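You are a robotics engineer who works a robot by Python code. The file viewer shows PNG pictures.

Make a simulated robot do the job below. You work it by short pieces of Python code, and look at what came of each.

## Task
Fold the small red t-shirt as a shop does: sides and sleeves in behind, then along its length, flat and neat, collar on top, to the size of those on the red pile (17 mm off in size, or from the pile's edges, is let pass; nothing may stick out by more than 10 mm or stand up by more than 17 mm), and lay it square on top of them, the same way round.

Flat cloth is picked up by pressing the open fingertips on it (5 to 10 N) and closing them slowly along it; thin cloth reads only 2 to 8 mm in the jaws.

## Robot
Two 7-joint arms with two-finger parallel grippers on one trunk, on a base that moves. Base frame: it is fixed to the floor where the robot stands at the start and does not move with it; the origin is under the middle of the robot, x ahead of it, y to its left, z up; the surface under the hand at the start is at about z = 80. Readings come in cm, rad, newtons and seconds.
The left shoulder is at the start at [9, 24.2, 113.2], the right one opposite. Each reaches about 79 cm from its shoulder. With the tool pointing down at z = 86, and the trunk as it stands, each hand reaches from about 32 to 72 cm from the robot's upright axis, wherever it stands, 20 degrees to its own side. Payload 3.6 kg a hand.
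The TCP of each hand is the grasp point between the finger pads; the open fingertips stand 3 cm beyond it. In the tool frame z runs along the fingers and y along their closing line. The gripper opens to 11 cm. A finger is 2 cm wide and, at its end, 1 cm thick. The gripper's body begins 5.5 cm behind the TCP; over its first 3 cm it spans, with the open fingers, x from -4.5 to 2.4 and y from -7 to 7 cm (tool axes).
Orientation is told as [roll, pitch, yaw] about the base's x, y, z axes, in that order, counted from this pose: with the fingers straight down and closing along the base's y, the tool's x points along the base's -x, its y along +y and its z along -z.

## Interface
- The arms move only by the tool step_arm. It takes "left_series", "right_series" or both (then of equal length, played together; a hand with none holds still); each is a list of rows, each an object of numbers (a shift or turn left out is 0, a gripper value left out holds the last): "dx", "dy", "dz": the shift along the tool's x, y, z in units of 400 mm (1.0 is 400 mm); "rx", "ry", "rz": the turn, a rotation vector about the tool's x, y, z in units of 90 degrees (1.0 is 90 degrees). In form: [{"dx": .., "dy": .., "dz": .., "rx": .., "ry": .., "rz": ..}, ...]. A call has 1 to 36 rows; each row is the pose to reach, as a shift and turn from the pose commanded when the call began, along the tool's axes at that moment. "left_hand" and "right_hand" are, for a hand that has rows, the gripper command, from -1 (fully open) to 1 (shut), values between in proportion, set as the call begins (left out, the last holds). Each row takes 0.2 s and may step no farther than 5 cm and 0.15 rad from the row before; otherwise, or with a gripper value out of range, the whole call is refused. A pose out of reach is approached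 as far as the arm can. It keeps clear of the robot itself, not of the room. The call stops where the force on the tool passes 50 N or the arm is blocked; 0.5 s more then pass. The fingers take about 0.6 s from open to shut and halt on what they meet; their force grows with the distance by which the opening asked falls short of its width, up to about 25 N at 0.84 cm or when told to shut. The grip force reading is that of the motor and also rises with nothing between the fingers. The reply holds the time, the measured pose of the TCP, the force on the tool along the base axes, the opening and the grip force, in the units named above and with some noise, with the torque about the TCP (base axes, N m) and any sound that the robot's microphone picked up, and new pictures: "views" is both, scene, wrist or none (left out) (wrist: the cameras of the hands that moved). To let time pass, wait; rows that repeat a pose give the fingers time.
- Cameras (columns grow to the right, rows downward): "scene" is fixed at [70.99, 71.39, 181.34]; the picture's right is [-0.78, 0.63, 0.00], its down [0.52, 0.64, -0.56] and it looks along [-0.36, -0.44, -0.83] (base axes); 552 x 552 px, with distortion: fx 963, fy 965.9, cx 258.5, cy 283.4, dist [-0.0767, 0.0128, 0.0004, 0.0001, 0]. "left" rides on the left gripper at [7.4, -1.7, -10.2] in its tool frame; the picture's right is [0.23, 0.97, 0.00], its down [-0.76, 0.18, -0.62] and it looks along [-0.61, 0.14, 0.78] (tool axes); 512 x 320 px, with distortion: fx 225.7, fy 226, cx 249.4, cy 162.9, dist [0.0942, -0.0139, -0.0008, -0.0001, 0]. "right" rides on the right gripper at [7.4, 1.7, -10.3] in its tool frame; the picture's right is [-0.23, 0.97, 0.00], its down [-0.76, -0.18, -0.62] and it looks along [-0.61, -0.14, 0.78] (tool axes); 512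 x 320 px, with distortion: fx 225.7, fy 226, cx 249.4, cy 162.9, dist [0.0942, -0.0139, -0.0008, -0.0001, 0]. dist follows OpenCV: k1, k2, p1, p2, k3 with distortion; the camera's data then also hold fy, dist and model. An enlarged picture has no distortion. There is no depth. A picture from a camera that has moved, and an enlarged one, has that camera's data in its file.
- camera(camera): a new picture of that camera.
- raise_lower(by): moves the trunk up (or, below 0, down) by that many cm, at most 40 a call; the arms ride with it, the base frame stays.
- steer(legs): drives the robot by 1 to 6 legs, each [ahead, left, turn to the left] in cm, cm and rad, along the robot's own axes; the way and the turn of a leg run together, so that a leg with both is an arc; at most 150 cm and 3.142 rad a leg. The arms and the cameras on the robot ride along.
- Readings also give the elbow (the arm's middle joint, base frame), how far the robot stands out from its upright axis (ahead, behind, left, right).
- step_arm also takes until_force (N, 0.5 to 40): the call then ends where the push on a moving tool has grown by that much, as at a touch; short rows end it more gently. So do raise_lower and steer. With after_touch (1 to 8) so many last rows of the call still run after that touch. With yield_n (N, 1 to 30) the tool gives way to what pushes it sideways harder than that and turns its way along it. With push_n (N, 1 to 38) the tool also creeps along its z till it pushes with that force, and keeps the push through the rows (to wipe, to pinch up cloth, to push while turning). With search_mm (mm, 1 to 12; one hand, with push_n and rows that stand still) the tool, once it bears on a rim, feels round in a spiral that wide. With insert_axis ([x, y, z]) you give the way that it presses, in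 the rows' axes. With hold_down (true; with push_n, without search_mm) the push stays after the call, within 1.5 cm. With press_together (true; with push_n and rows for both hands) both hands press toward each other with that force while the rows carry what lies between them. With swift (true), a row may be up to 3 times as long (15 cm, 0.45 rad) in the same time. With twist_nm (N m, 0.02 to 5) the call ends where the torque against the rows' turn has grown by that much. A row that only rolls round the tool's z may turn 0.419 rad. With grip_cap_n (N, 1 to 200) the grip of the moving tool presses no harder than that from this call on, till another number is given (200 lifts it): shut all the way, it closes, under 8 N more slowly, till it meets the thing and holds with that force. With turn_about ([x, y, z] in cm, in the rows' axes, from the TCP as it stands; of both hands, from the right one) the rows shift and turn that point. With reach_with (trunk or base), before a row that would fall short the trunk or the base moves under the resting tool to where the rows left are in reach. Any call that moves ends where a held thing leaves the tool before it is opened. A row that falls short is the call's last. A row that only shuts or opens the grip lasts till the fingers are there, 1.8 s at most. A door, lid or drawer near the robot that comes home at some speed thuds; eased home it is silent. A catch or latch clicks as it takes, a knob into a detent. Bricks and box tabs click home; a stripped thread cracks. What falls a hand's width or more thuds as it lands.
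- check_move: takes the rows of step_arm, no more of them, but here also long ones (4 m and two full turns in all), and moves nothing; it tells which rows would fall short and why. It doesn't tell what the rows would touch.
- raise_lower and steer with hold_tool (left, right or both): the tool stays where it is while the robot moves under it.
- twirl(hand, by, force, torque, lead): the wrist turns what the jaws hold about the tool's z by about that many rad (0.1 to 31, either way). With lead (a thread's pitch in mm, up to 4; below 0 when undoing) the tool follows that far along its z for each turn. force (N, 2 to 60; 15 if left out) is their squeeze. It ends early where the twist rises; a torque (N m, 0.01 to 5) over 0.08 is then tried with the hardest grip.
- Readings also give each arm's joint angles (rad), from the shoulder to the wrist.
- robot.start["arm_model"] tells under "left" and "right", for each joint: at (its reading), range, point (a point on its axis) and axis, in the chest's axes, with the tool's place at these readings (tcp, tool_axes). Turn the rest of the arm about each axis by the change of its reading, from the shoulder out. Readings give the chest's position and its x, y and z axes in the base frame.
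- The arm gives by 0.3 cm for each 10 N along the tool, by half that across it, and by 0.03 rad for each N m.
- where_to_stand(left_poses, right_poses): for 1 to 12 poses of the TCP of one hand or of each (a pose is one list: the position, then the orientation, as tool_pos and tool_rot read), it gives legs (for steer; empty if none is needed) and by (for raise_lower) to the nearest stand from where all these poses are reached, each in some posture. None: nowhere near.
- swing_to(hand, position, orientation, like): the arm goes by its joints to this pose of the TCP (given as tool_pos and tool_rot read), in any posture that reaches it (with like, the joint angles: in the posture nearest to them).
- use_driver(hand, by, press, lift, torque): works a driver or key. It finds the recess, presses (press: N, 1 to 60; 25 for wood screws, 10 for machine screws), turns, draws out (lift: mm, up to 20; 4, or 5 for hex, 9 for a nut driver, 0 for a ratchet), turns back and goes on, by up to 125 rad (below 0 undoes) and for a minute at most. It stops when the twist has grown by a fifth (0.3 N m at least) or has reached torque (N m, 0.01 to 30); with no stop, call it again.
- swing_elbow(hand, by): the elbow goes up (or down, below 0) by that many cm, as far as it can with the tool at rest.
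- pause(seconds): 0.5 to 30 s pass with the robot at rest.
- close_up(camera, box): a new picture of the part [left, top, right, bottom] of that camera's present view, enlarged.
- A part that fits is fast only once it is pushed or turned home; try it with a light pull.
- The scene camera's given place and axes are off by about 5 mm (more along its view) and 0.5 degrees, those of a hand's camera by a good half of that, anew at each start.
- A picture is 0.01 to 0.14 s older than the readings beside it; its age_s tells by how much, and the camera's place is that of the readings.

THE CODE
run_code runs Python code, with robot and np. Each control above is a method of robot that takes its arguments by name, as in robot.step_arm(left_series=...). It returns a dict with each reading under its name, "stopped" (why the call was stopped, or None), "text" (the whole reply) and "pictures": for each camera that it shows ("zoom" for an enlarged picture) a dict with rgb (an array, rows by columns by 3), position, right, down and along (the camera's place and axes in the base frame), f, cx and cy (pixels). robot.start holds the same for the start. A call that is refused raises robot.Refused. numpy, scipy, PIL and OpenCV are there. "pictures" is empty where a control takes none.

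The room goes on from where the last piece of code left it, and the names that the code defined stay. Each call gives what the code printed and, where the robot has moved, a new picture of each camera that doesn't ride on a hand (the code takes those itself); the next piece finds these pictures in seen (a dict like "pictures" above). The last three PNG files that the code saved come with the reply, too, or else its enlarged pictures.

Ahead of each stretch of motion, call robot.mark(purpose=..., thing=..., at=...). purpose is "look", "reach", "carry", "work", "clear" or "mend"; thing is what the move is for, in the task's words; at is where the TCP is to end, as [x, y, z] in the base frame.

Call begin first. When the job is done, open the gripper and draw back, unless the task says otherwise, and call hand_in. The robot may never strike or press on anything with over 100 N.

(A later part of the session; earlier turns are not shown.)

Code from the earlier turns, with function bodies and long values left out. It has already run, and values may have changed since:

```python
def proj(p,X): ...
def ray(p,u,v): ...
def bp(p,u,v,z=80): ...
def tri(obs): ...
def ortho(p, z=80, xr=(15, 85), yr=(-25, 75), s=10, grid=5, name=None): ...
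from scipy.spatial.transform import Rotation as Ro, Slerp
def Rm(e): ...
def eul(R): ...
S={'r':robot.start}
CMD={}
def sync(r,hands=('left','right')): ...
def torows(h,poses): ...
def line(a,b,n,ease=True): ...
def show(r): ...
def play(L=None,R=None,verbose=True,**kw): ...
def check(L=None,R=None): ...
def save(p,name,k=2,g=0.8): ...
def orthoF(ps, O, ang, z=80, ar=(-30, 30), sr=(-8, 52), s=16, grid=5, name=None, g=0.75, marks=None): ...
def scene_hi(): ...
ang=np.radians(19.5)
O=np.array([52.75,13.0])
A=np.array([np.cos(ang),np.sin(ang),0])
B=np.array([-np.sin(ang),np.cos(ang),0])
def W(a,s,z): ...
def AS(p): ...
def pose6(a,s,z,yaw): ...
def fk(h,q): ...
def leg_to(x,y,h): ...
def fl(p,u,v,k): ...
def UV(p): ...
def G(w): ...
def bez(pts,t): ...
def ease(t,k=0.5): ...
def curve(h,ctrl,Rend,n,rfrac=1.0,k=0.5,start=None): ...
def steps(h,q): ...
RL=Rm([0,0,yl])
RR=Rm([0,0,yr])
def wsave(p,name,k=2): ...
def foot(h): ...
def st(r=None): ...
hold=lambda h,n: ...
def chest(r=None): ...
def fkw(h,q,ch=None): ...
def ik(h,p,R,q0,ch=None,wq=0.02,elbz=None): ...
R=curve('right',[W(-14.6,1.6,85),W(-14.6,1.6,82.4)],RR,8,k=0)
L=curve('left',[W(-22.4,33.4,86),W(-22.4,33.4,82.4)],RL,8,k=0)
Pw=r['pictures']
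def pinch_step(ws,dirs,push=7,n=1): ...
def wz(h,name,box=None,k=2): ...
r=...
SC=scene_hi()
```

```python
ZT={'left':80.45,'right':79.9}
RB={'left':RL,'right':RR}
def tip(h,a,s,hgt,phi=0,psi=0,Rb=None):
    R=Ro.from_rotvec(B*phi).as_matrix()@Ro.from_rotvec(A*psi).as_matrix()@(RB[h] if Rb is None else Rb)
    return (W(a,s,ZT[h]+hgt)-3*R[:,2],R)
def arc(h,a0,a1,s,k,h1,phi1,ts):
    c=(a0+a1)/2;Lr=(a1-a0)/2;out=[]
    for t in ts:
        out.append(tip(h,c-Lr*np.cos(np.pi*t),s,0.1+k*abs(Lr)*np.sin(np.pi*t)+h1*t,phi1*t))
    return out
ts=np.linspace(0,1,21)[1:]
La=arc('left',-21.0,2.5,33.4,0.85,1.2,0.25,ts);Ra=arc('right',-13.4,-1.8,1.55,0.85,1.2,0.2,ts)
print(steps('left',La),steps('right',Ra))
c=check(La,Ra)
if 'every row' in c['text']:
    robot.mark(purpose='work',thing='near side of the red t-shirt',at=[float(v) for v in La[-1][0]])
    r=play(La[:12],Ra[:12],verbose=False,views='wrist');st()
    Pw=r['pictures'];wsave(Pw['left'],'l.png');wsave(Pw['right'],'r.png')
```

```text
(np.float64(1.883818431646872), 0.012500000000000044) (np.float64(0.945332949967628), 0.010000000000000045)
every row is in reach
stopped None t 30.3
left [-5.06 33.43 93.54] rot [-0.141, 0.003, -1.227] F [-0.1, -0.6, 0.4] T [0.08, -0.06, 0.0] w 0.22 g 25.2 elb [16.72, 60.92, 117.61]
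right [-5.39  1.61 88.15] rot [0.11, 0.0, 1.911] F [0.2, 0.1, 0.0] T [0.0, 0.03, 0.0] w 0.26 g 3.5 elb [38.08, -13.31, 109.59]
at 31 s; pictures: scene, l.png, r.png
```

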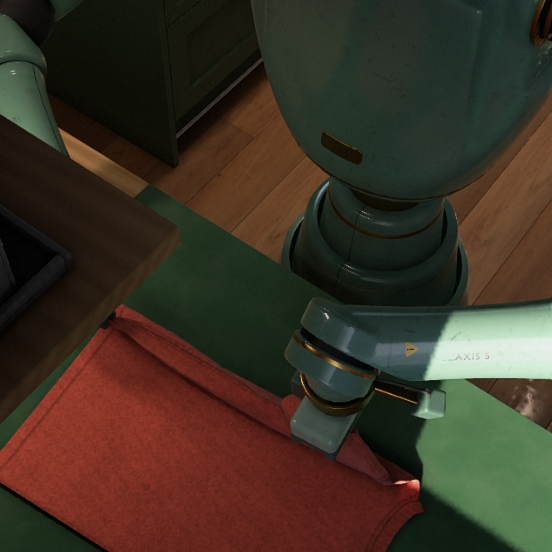

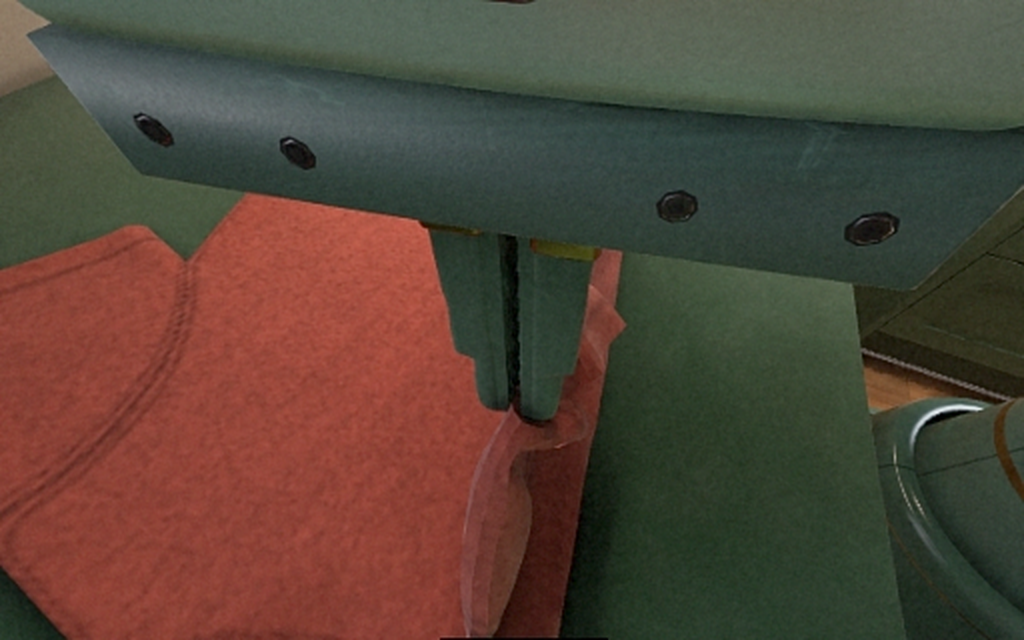

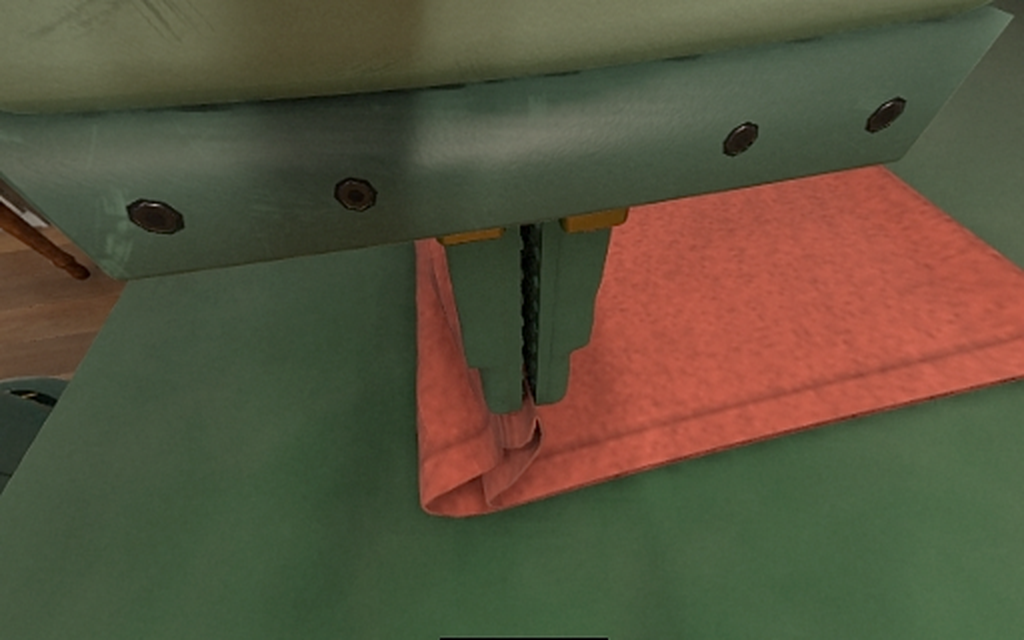

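```python
SC=scene_hi();orthoF(SC,O,ang,z=80.3,name='a.png',ar=(-25,25))
p=robot.close_up(camera='scene',box=[240,330,460,550])['pictures']['zoom'];save(p,'z.png',k=1.6,g=0.6)
wz('right','r.png',box=[170,40,346,150]);
```

```text
at 31 s; pictures: a.png, z.png, r.png
```

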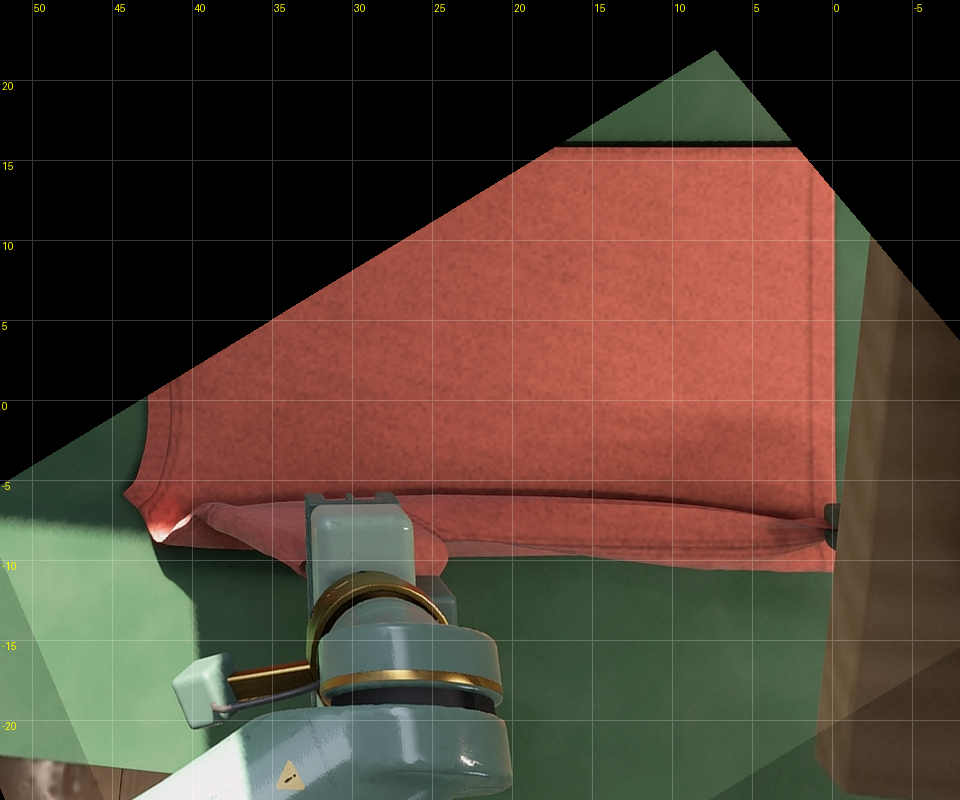

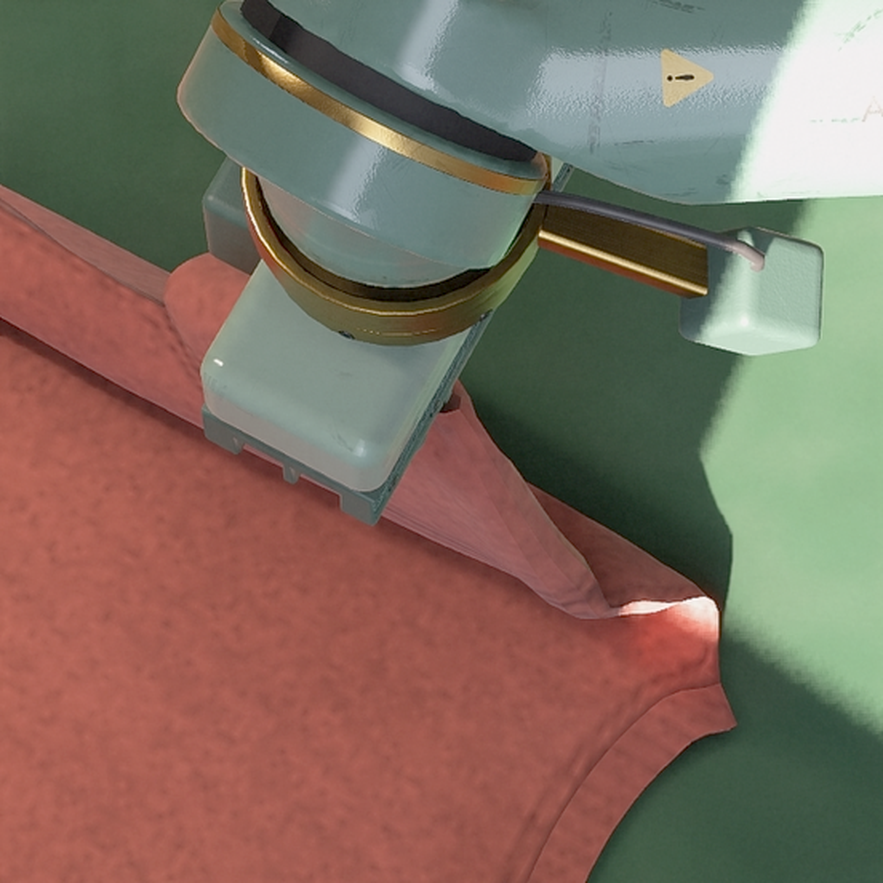

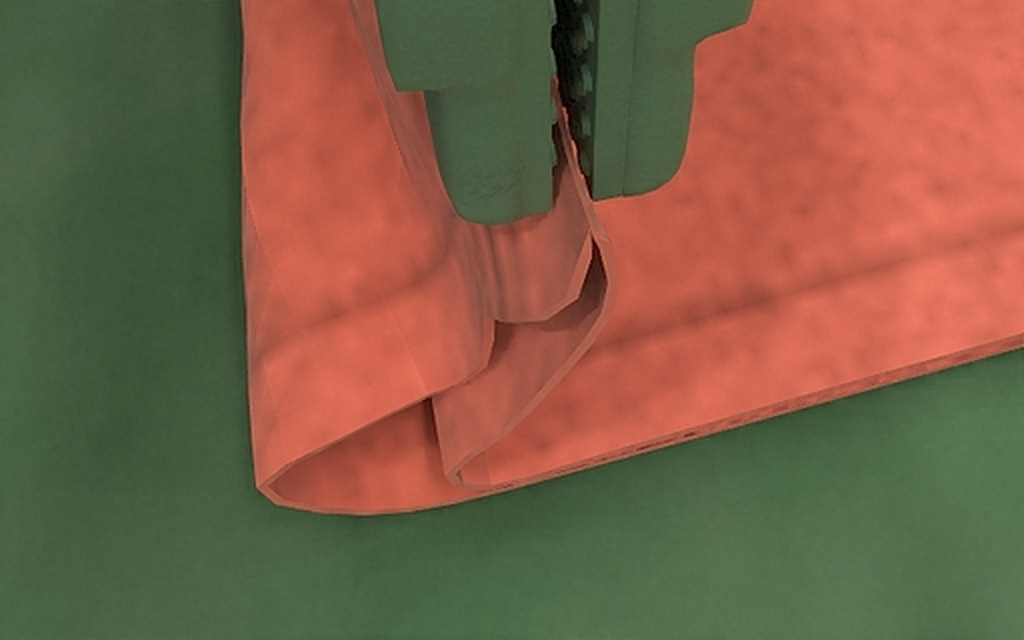

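```python
La=arc('left',-21.0,2.2,33.4,0.85,1.2,0.25,ts);Ra=arc('right',-13.4,-1.5,1.55,0.85,1.2,0.2,ts)
r=play(La[12:],Ra[12:],right_hand=1,left_hand=1,verbose=False,views='wrist');st()
Pw=r['pictures'];wsave(Pw['left'],'l.png');wsave(Pw['right'],'r.png')
SC=scene_hi();orthoF(SC,O,ang,z=80.3,name='a.png',ar=(-25,25));
```

```text
stopped None t 33.2
left [ 3.14 33.52 84.46] rot [-0.244, 0.004, -1.227] F [0.1, -0.3, 0.5] T [0.04, -0.02, -0.01] w 0.22 g 26.0 elb [22.01, 53.41, 111.8]
right [-0.77  1.59 83.91] rot [0.198, 0.003, 1.912] F [0.5, 0.1, 0.1] T [0.0, 0.06, 0.0] w 0.26 g 3.6 elb [37.51, -6.79, 108.39]
at 33 s; pictures: scene, l.png, r.png, a.png
```

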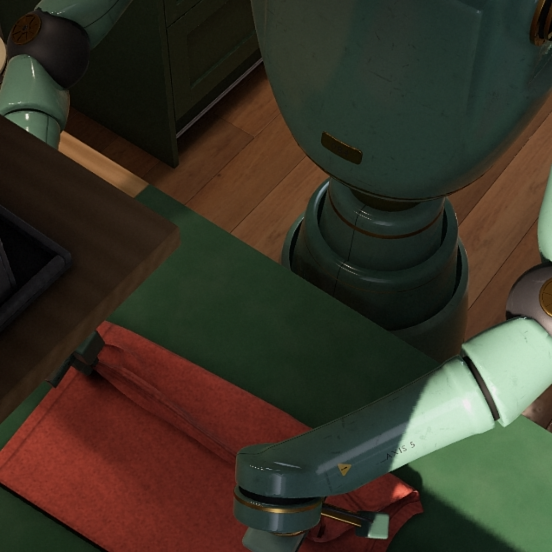

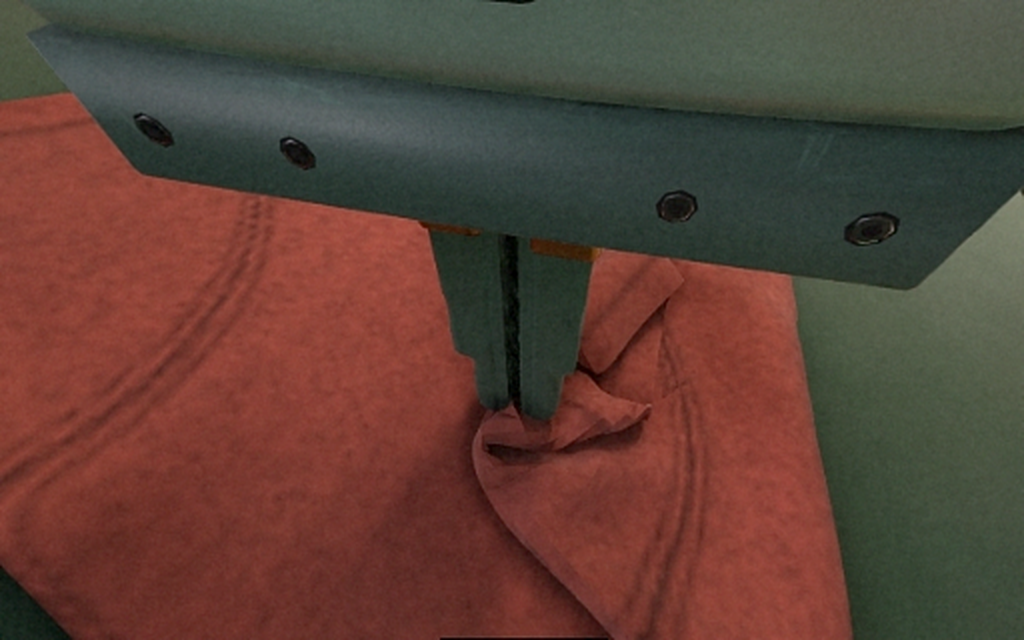

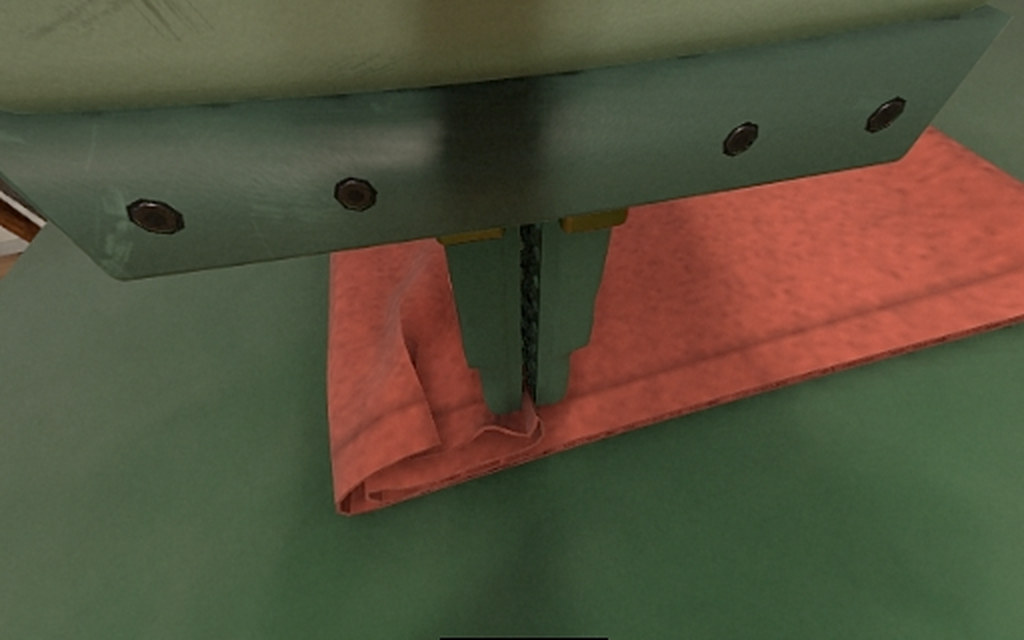

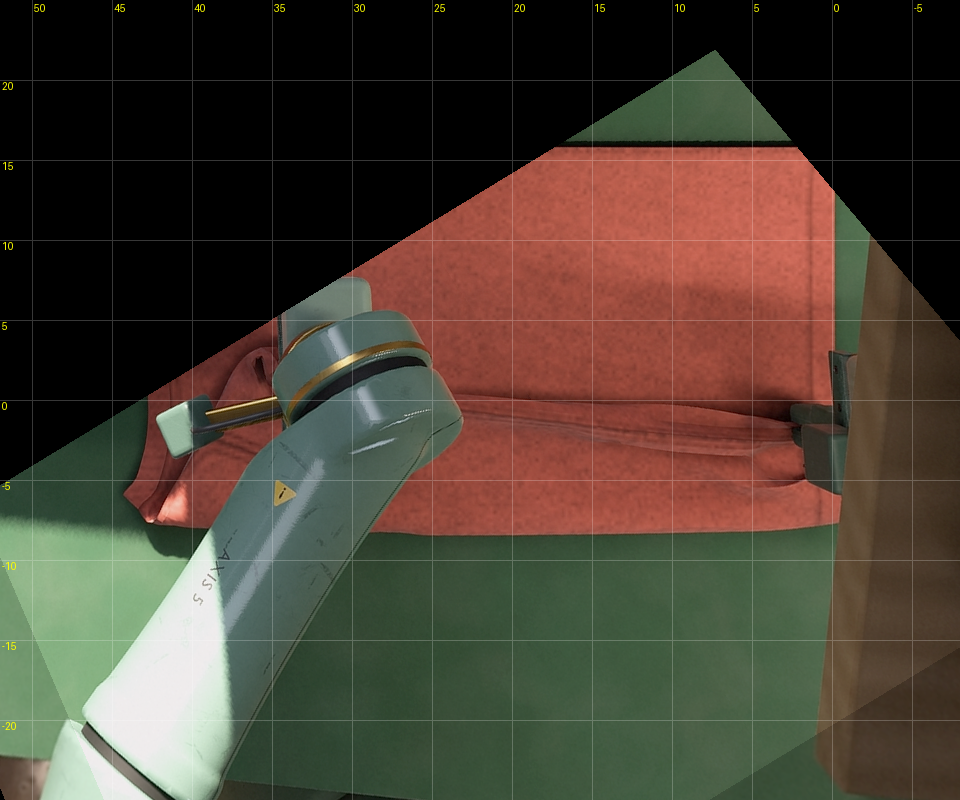

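```python
wz('right','r.png',box=[200,30,376,140]);wz('left','l.png',box=[120,40,330,171]);
p=robot.close_up(camera='scene',box=[60,300,280,520])['pictures']['zoom'];save(p,'z.png',k=1.6,g=0.6)
for u,v in [(337,505),(329,400),(332,260)]:print('R',AS(bp(*fl(Pw['right'],u,v,2),80.3)))
for u,v in [(850,635),(820,470),(795,285),(70,640),(0,565),(135,95)]:print('L',AS(bp(*fl(Pw['left'],u,v,2),80.8)))
```

```text
R [-8.03 -0.13 80.3 ]
R [-8.48  3.74 80.3 ]
R [-8.59 11.23 80.3 ]
L [-8.66 37.38 80.8 ]
L [-8.77 32.58 80.8 ]
L [-9.18 23.32 80.8 ]
L [ 9.97 42.   80.8 ]
L [12.11 41.13 80.8 ]
L [20.27 26.27 80.8 ]
at 33 s; pictures: r.png, l.png, z.png
```

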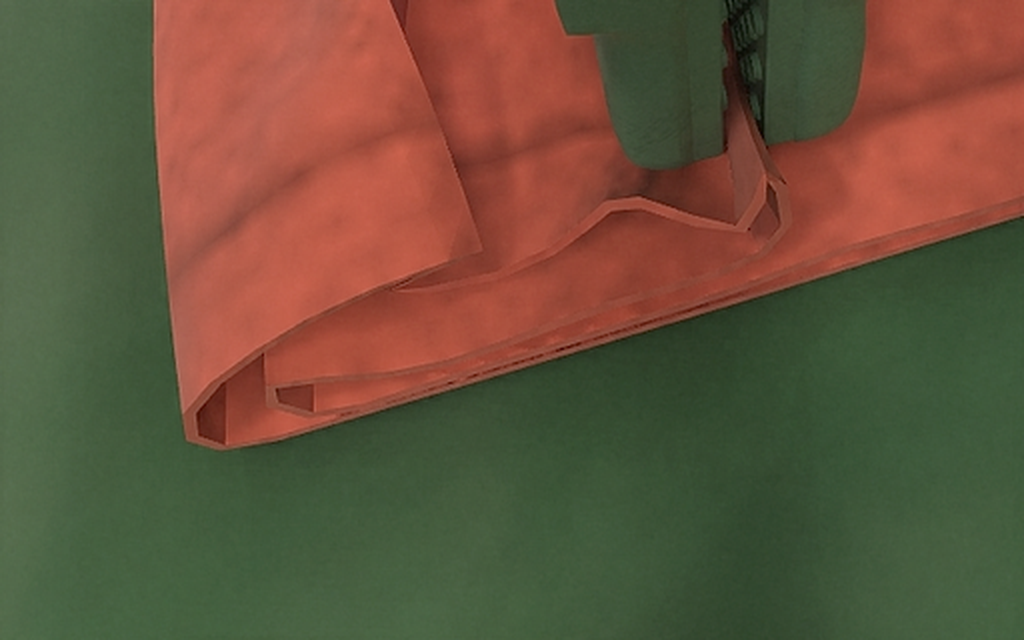

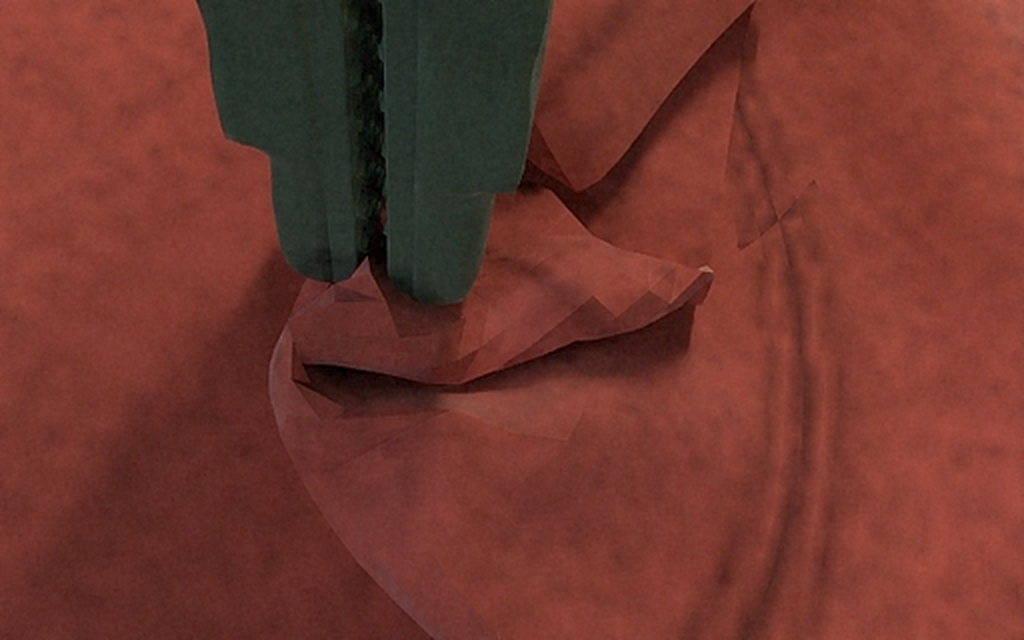

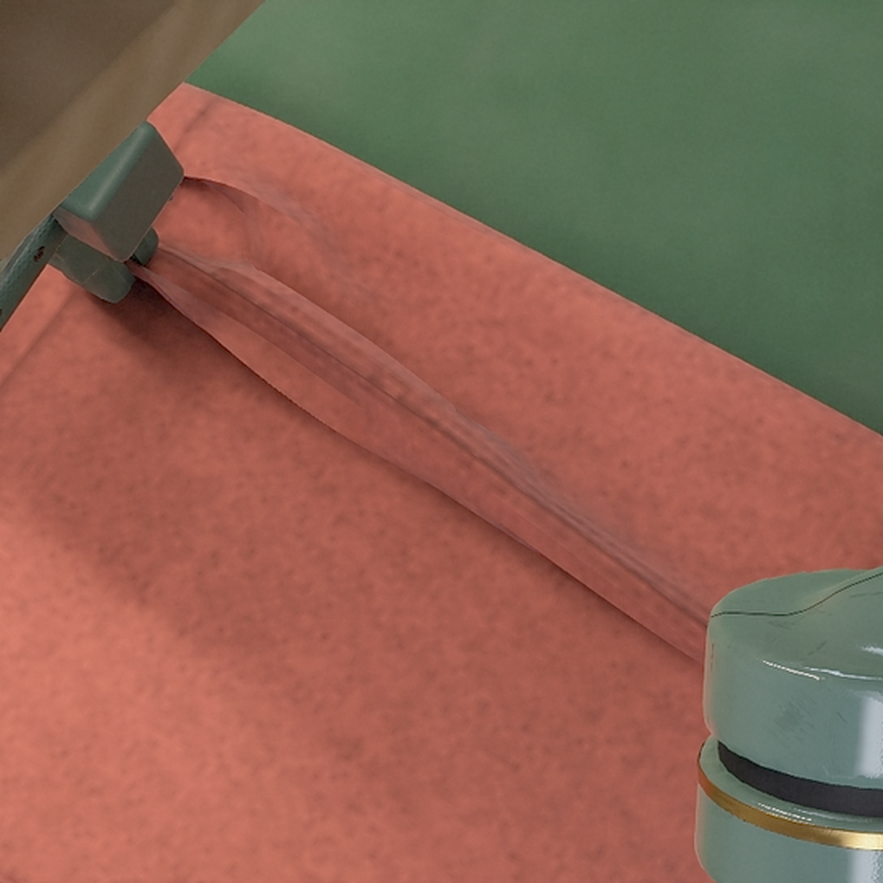

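```python
def spline(h,keys,n):
    # keys: (a,s,height,tilt); smooth path through them
    from scipy.interpolate import PchipInterpolator
    K=np.array(keys,float);f=PchipInterpolator(np.linspace(0,1,len(K)),K)
    return [tip(h,*f(i/n)) for i in range(1,n+1)]
Lb=spline('left',[(2.2,33.4,1.3,.25),(-1,33.4,5.5,.22),(-6.5,33.4,7.5,.2),(-3,33.4,5,.25),(-0.6,33.4,1.5,.3)],16)
Rb=spline('right',[(-1.5,1.55,1.3,.2),(-3,1.55,3.5,.2),(-5.5,1.55,4.6,.2),(-3.5,1.55,3.2,.2),(-2.0,1.55,1.2,.2)],16)
print(steps('left',Lb),steps('right',Rb))
c=check(Lb,Rb)
robot.mark(purpose='mend',thing='near side of the red t-shirt',at=[float(v) for v in Lb[-1][0]])
r=play(Lb,Rb,verbose=False,views='wrist');st()
Pw=r['pictures'];wsave(Pw['left'],'l.png');wsave(Pw['right'],'r.png')
SC=scene_hi();orthoF(SC,O,ang,z=80.3,name='a.png',ar=(-25,25));
```

```text
(np.float64(1.9572886410535535), 0.016406249999999976) (np.float64(0.9028857367756775), 0.0)
every row is in reach
stopped None t 37.1
left [ 0.48 33.59 84.65] rot [-0.295, 0.003, -1.229] F [0.0, -0.3, 0.2] T [0.03, -0.05, 0.0] w 0.22 g 24.7 elb [21.0, 54.79, 112.08]
right [-1.21  1.63 83.84] rot [0.198, 0.003, 1.912] F [0.2, 0.0, -0.3] T [-0.01, 0.05, 0.02] w 0.29 g 4.3 elb [37.4, -7.18, 108.2]
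at 37 s; pictures: scene, l.png, r.png, a.png
```

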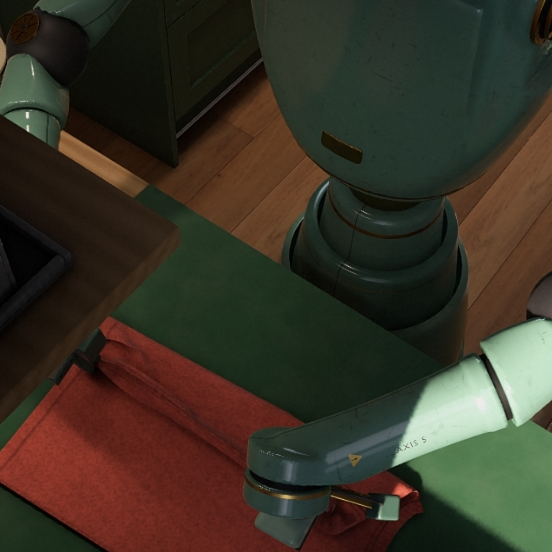

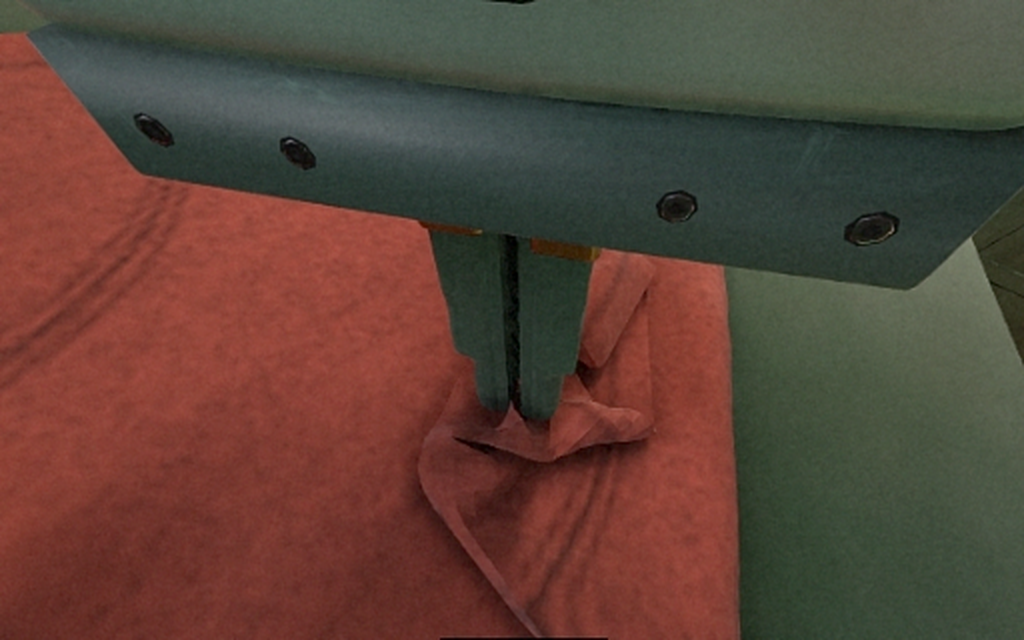

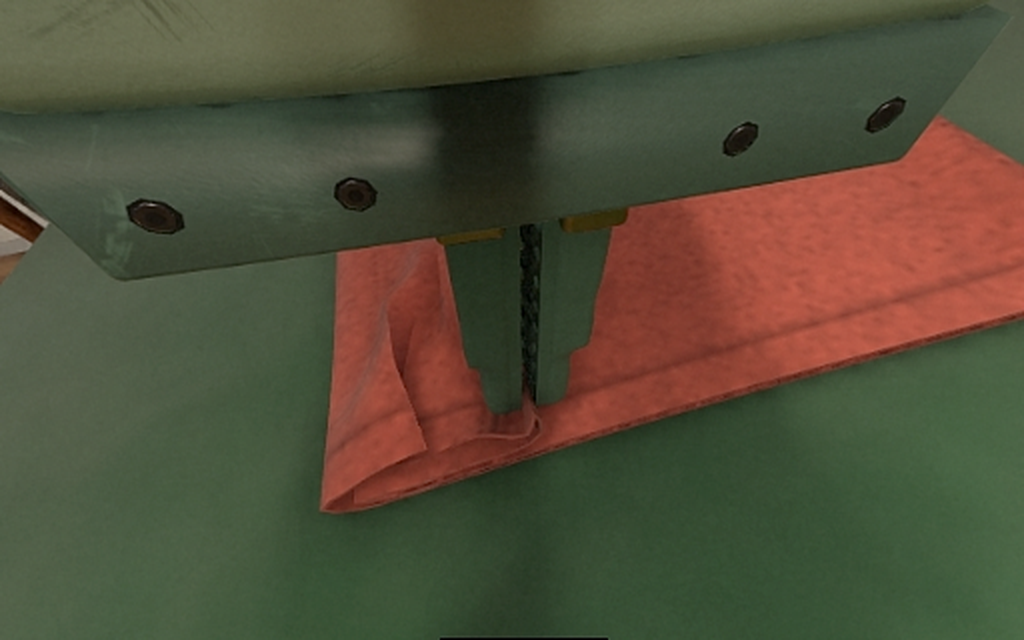

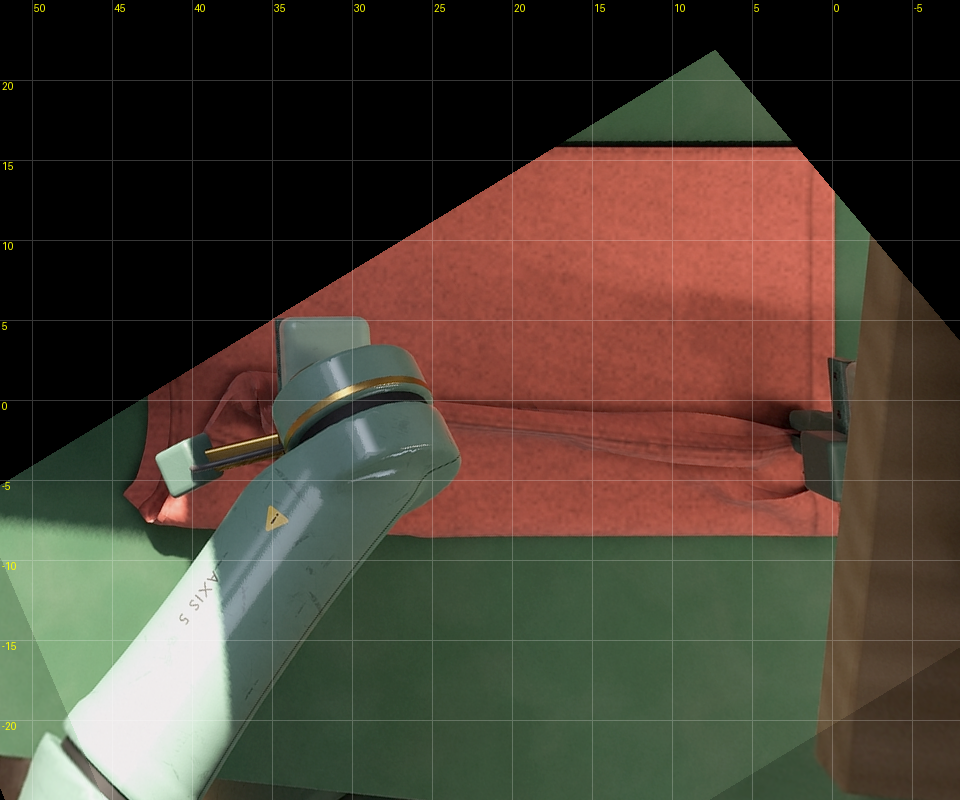

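```python
Lb=spline('left',[(-0.6,33.4,1.5,.3),(0.8,33.4,1.8,.3),(2.0,33.4,1.4,.3)],4)
robot.mark(purpose='work',thing='near side of the red t-shirt',at=[float(v) for v in Lb[-1][0]])
r=play(Lb,None,verbose=False)
robot.mark(purpose='clear',thing='near side of the red t-shirt',at=[float(v) for v in tip('left',2.5,33.4,1.5,.25)[0]])
Lb=spline('left',[(2.0,33.4,1.4,.3),(2.5,33.4,1.5,.25)],3)
Rb=spline('right',[(-2.0,1.55,1.2,.2),(-1.4,1.55,1.3,.2)],3)
r=play(Lb,Rb,left_hand=G(3),right_hand=G(3),verbose=False,views='wrist');st()
wz('right','r.png',box=[180,30,376,152]);wz('left','l.png',box=[120,40,330,171]);
```

```text
stopped None t 40.0
left [ 3.32 33.54 84.69] rot [-0.249, 0.002, -1.227] F [0.1, -0.6, -0.2] T [0.08, 0.02, -0.02] w 3.02 g 0.0 elb [22.09, 53.21, 112.0]
right [-0.68  1.58 83.91] rot [0.198, 0.003, 1.912] F [0.5, 0.0, -0.2] T [0.0, 0.06, 0.0] w 2.98 g 0.1 elb [37.41, -6.69, 108.39]
at 40 s; pictures: scene, r.png, l.png
```

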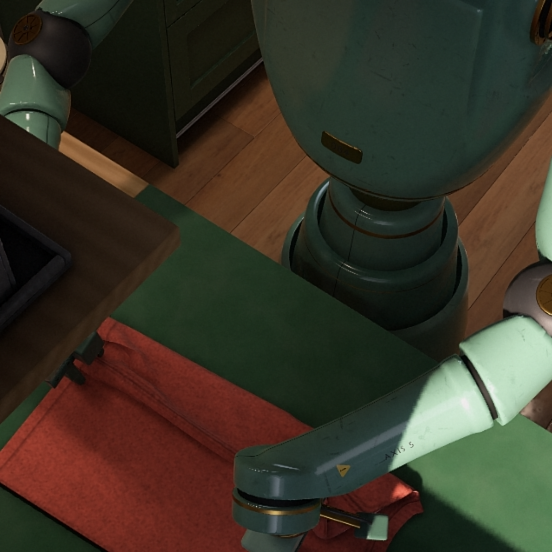

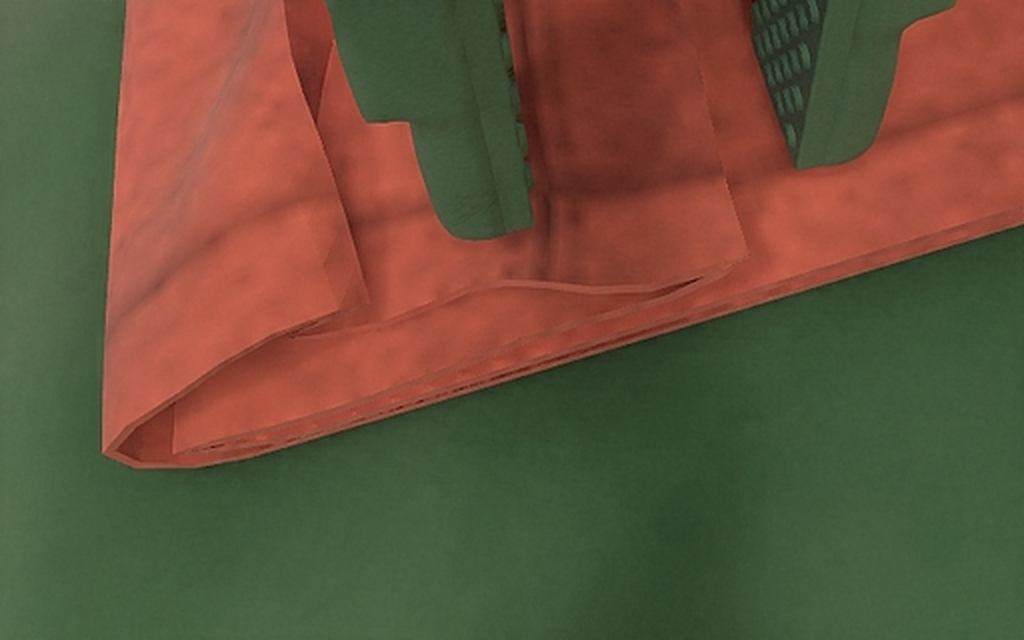

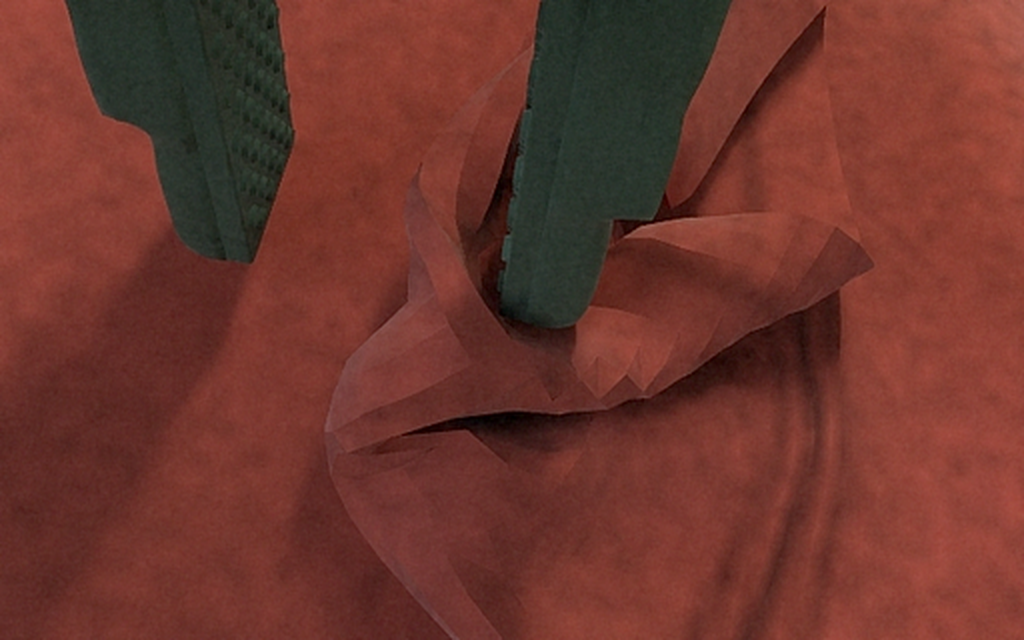

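```python
Lb=spline('left',[(2.5,33.4,1.5,.25),(5.5,33.2,1.2,.12),(8.8,33.0,1.2,0.0)],9)
Rb=spline('right',[(-1.4,1.55,1.3,.2),(-0.3,1.55,3.5,.1),(2.5,1.55,6,0)],9)
c=check(Lb,Rb)
robot.mark(purpose='work',thing='near sleeve of the red t-shirt',at=[float(v) for v in Lb[-1][0]])
r=play(Lb,Rb,verbose=False,views='wrist');st()
Pw=r['pictures'];wsave(Pw['left'],'l.png');wsave(Pw['right'],'r.png')
```

```text
every row is in reach
stopped None t 42.3
left [ 8.95 33.13 84.56] rot [0.002, 0.002, -1.227] F [-0.2, -0.1, 0.6] T [0.02, -0.03, 0.0] w 3.02 g 0.0 elb [22.8, 52.11, 111.89]
right [ 2.62  1.55 88.75] rot [-0.007, 0.004, 1.913] F [0.0, -0.4, 0.0] T [0.04, -0.02, 0.01] w 2.98 g 0.1 elb [38.41, -8.59, 110.31]
at 42 s; pictures: scene, l.png, r.png
```

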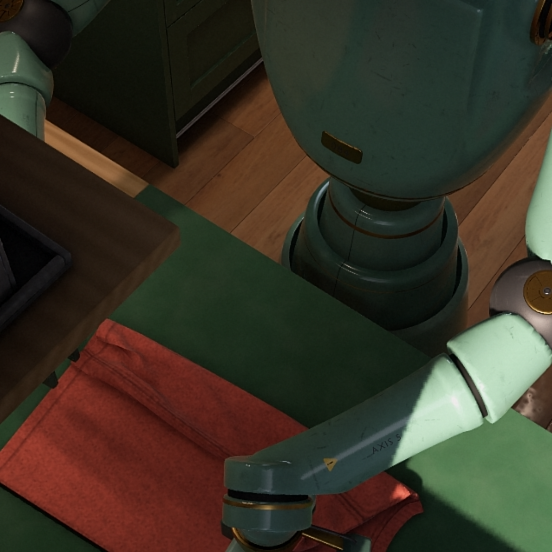

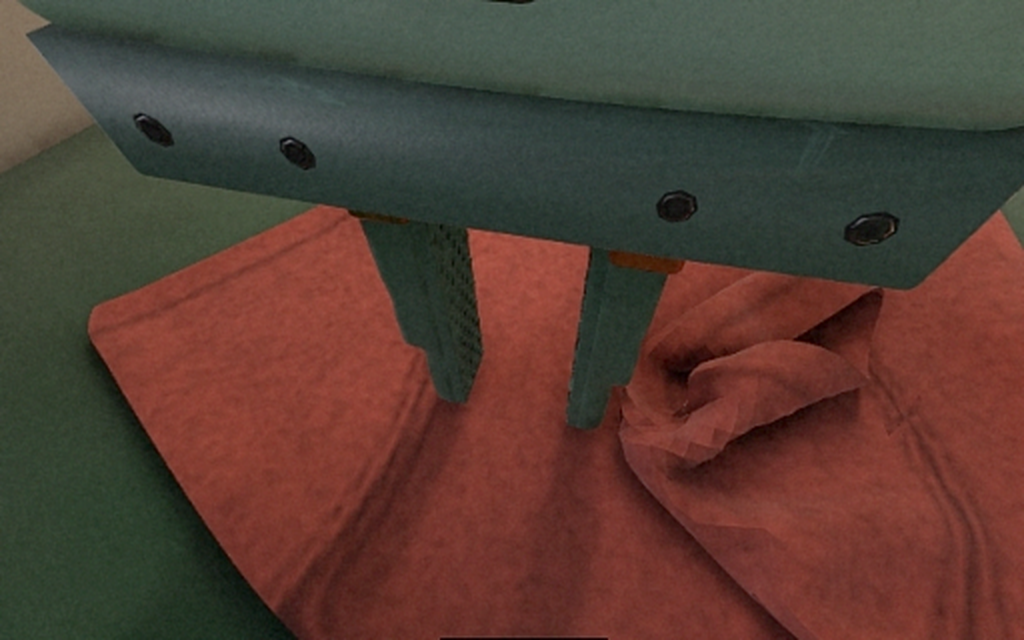

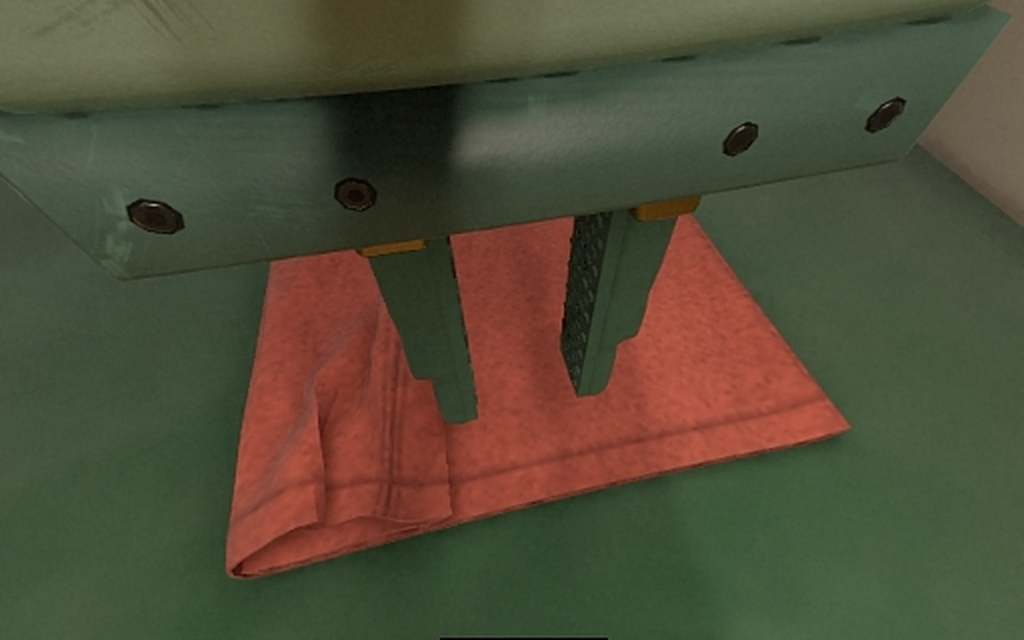

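```python
Zl=wz('left','l.png',box=[50,70,226,180])
orthoF(Pw['left'],O,ang,z=81.2,ar=(-12,28),sr=(20,46),s=22,grid=2,name='a.png')
orthoF(Pw['right'],O,ang,z=80.1,ar=(-12,22),sr=(-4,22),s=22,grid=2,name='b.png');
```

```text
at 43 s; pictures: l.png, a.png, b.png
```

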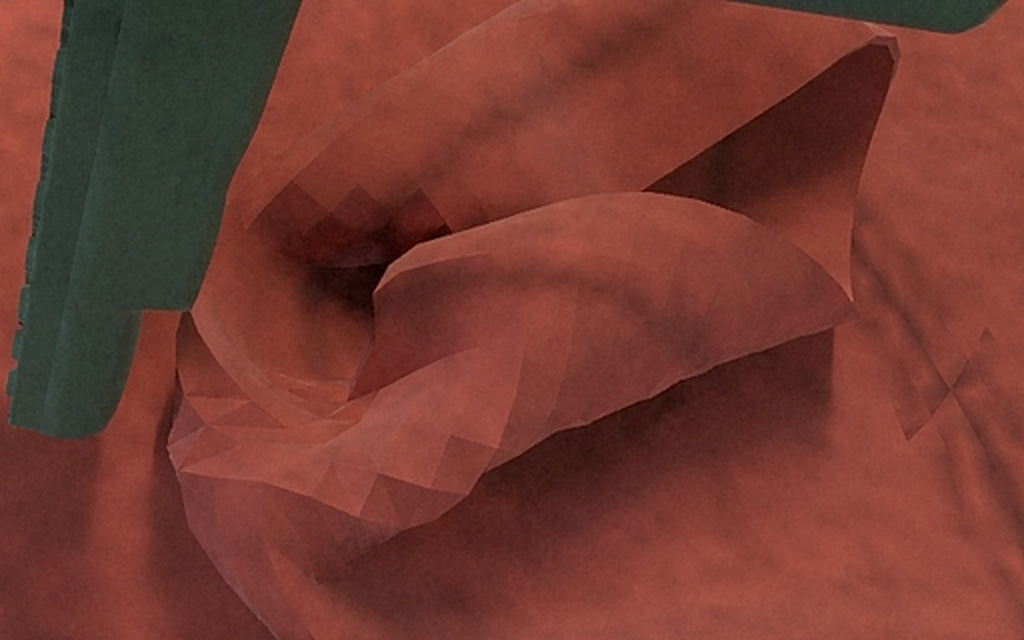

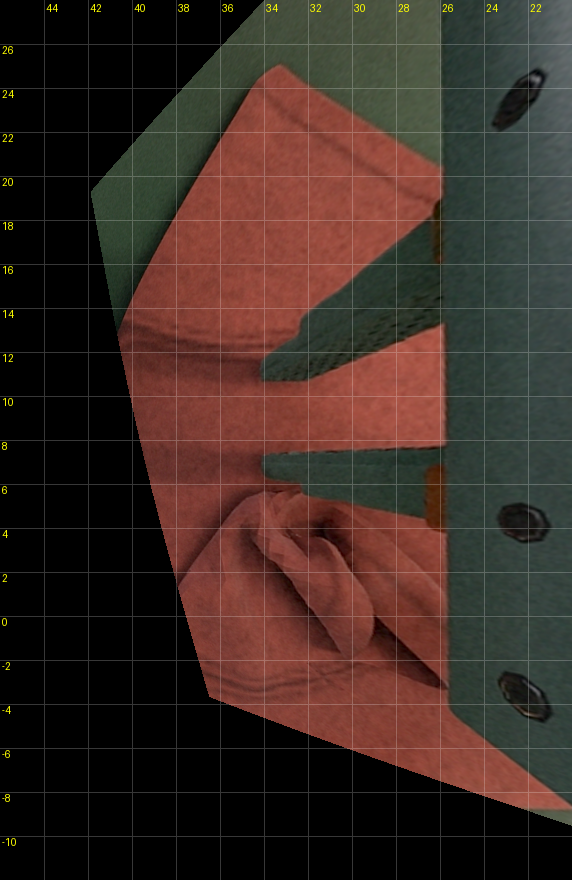

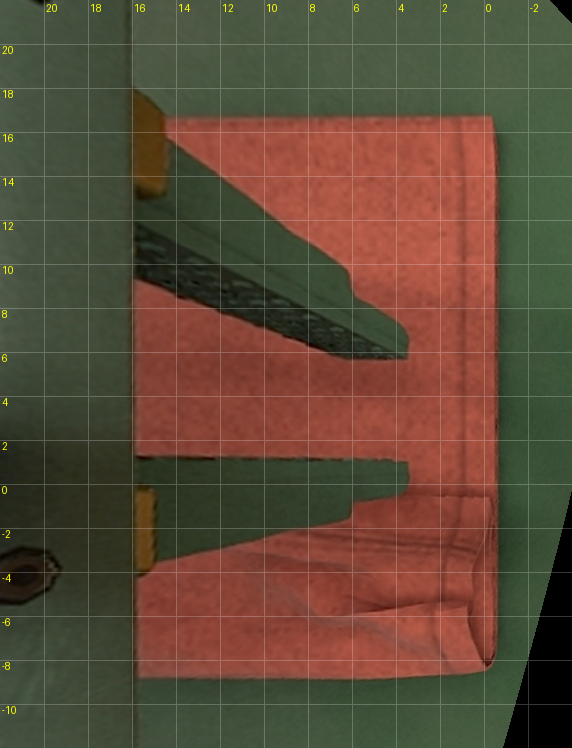

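```python
Lb=spline('left',[(8.8,33.0,1.2,0.0),(7,32.6,4.2,0),(1,31.5,5.0,0),(-5.0,30.5,4.0,0)],8)
robot.mark(purpose='mend',thing='near sleeve of the red t-shirt',at=[float(v) for v in tip('left',-5,30.5,1)[0]])
r=play(Lb,None,left_hand=G(0.3),verbose=False,views='wrist');st()
Pl2=r['pictures']['left'];wsave(Pl2,'l.png')
Zl2=wz('left','l2.png',box=[230,60,436,189])
```

```text
stopped None t 44.9
left [-4.91 30.64 87.23] rot [0.002, 0.002, -1.225] F [-0.4, 0.4, -0.2] T [-0.05, -0.07, 0.0] w 0.24 g 0.0 elb [17.69, 59.31, 114.3]
right [ 2.61  1.56 88.72] rot [-0.005, 0.003, 1.913] F [-0.1, -0.1, 0.1] T [0.01, -0.01, 0.01] w 2.98 g 0.0 elb [38.41, -8.59, 110.21]
at 45 s; pictures: scene, l.png, l2.png
```

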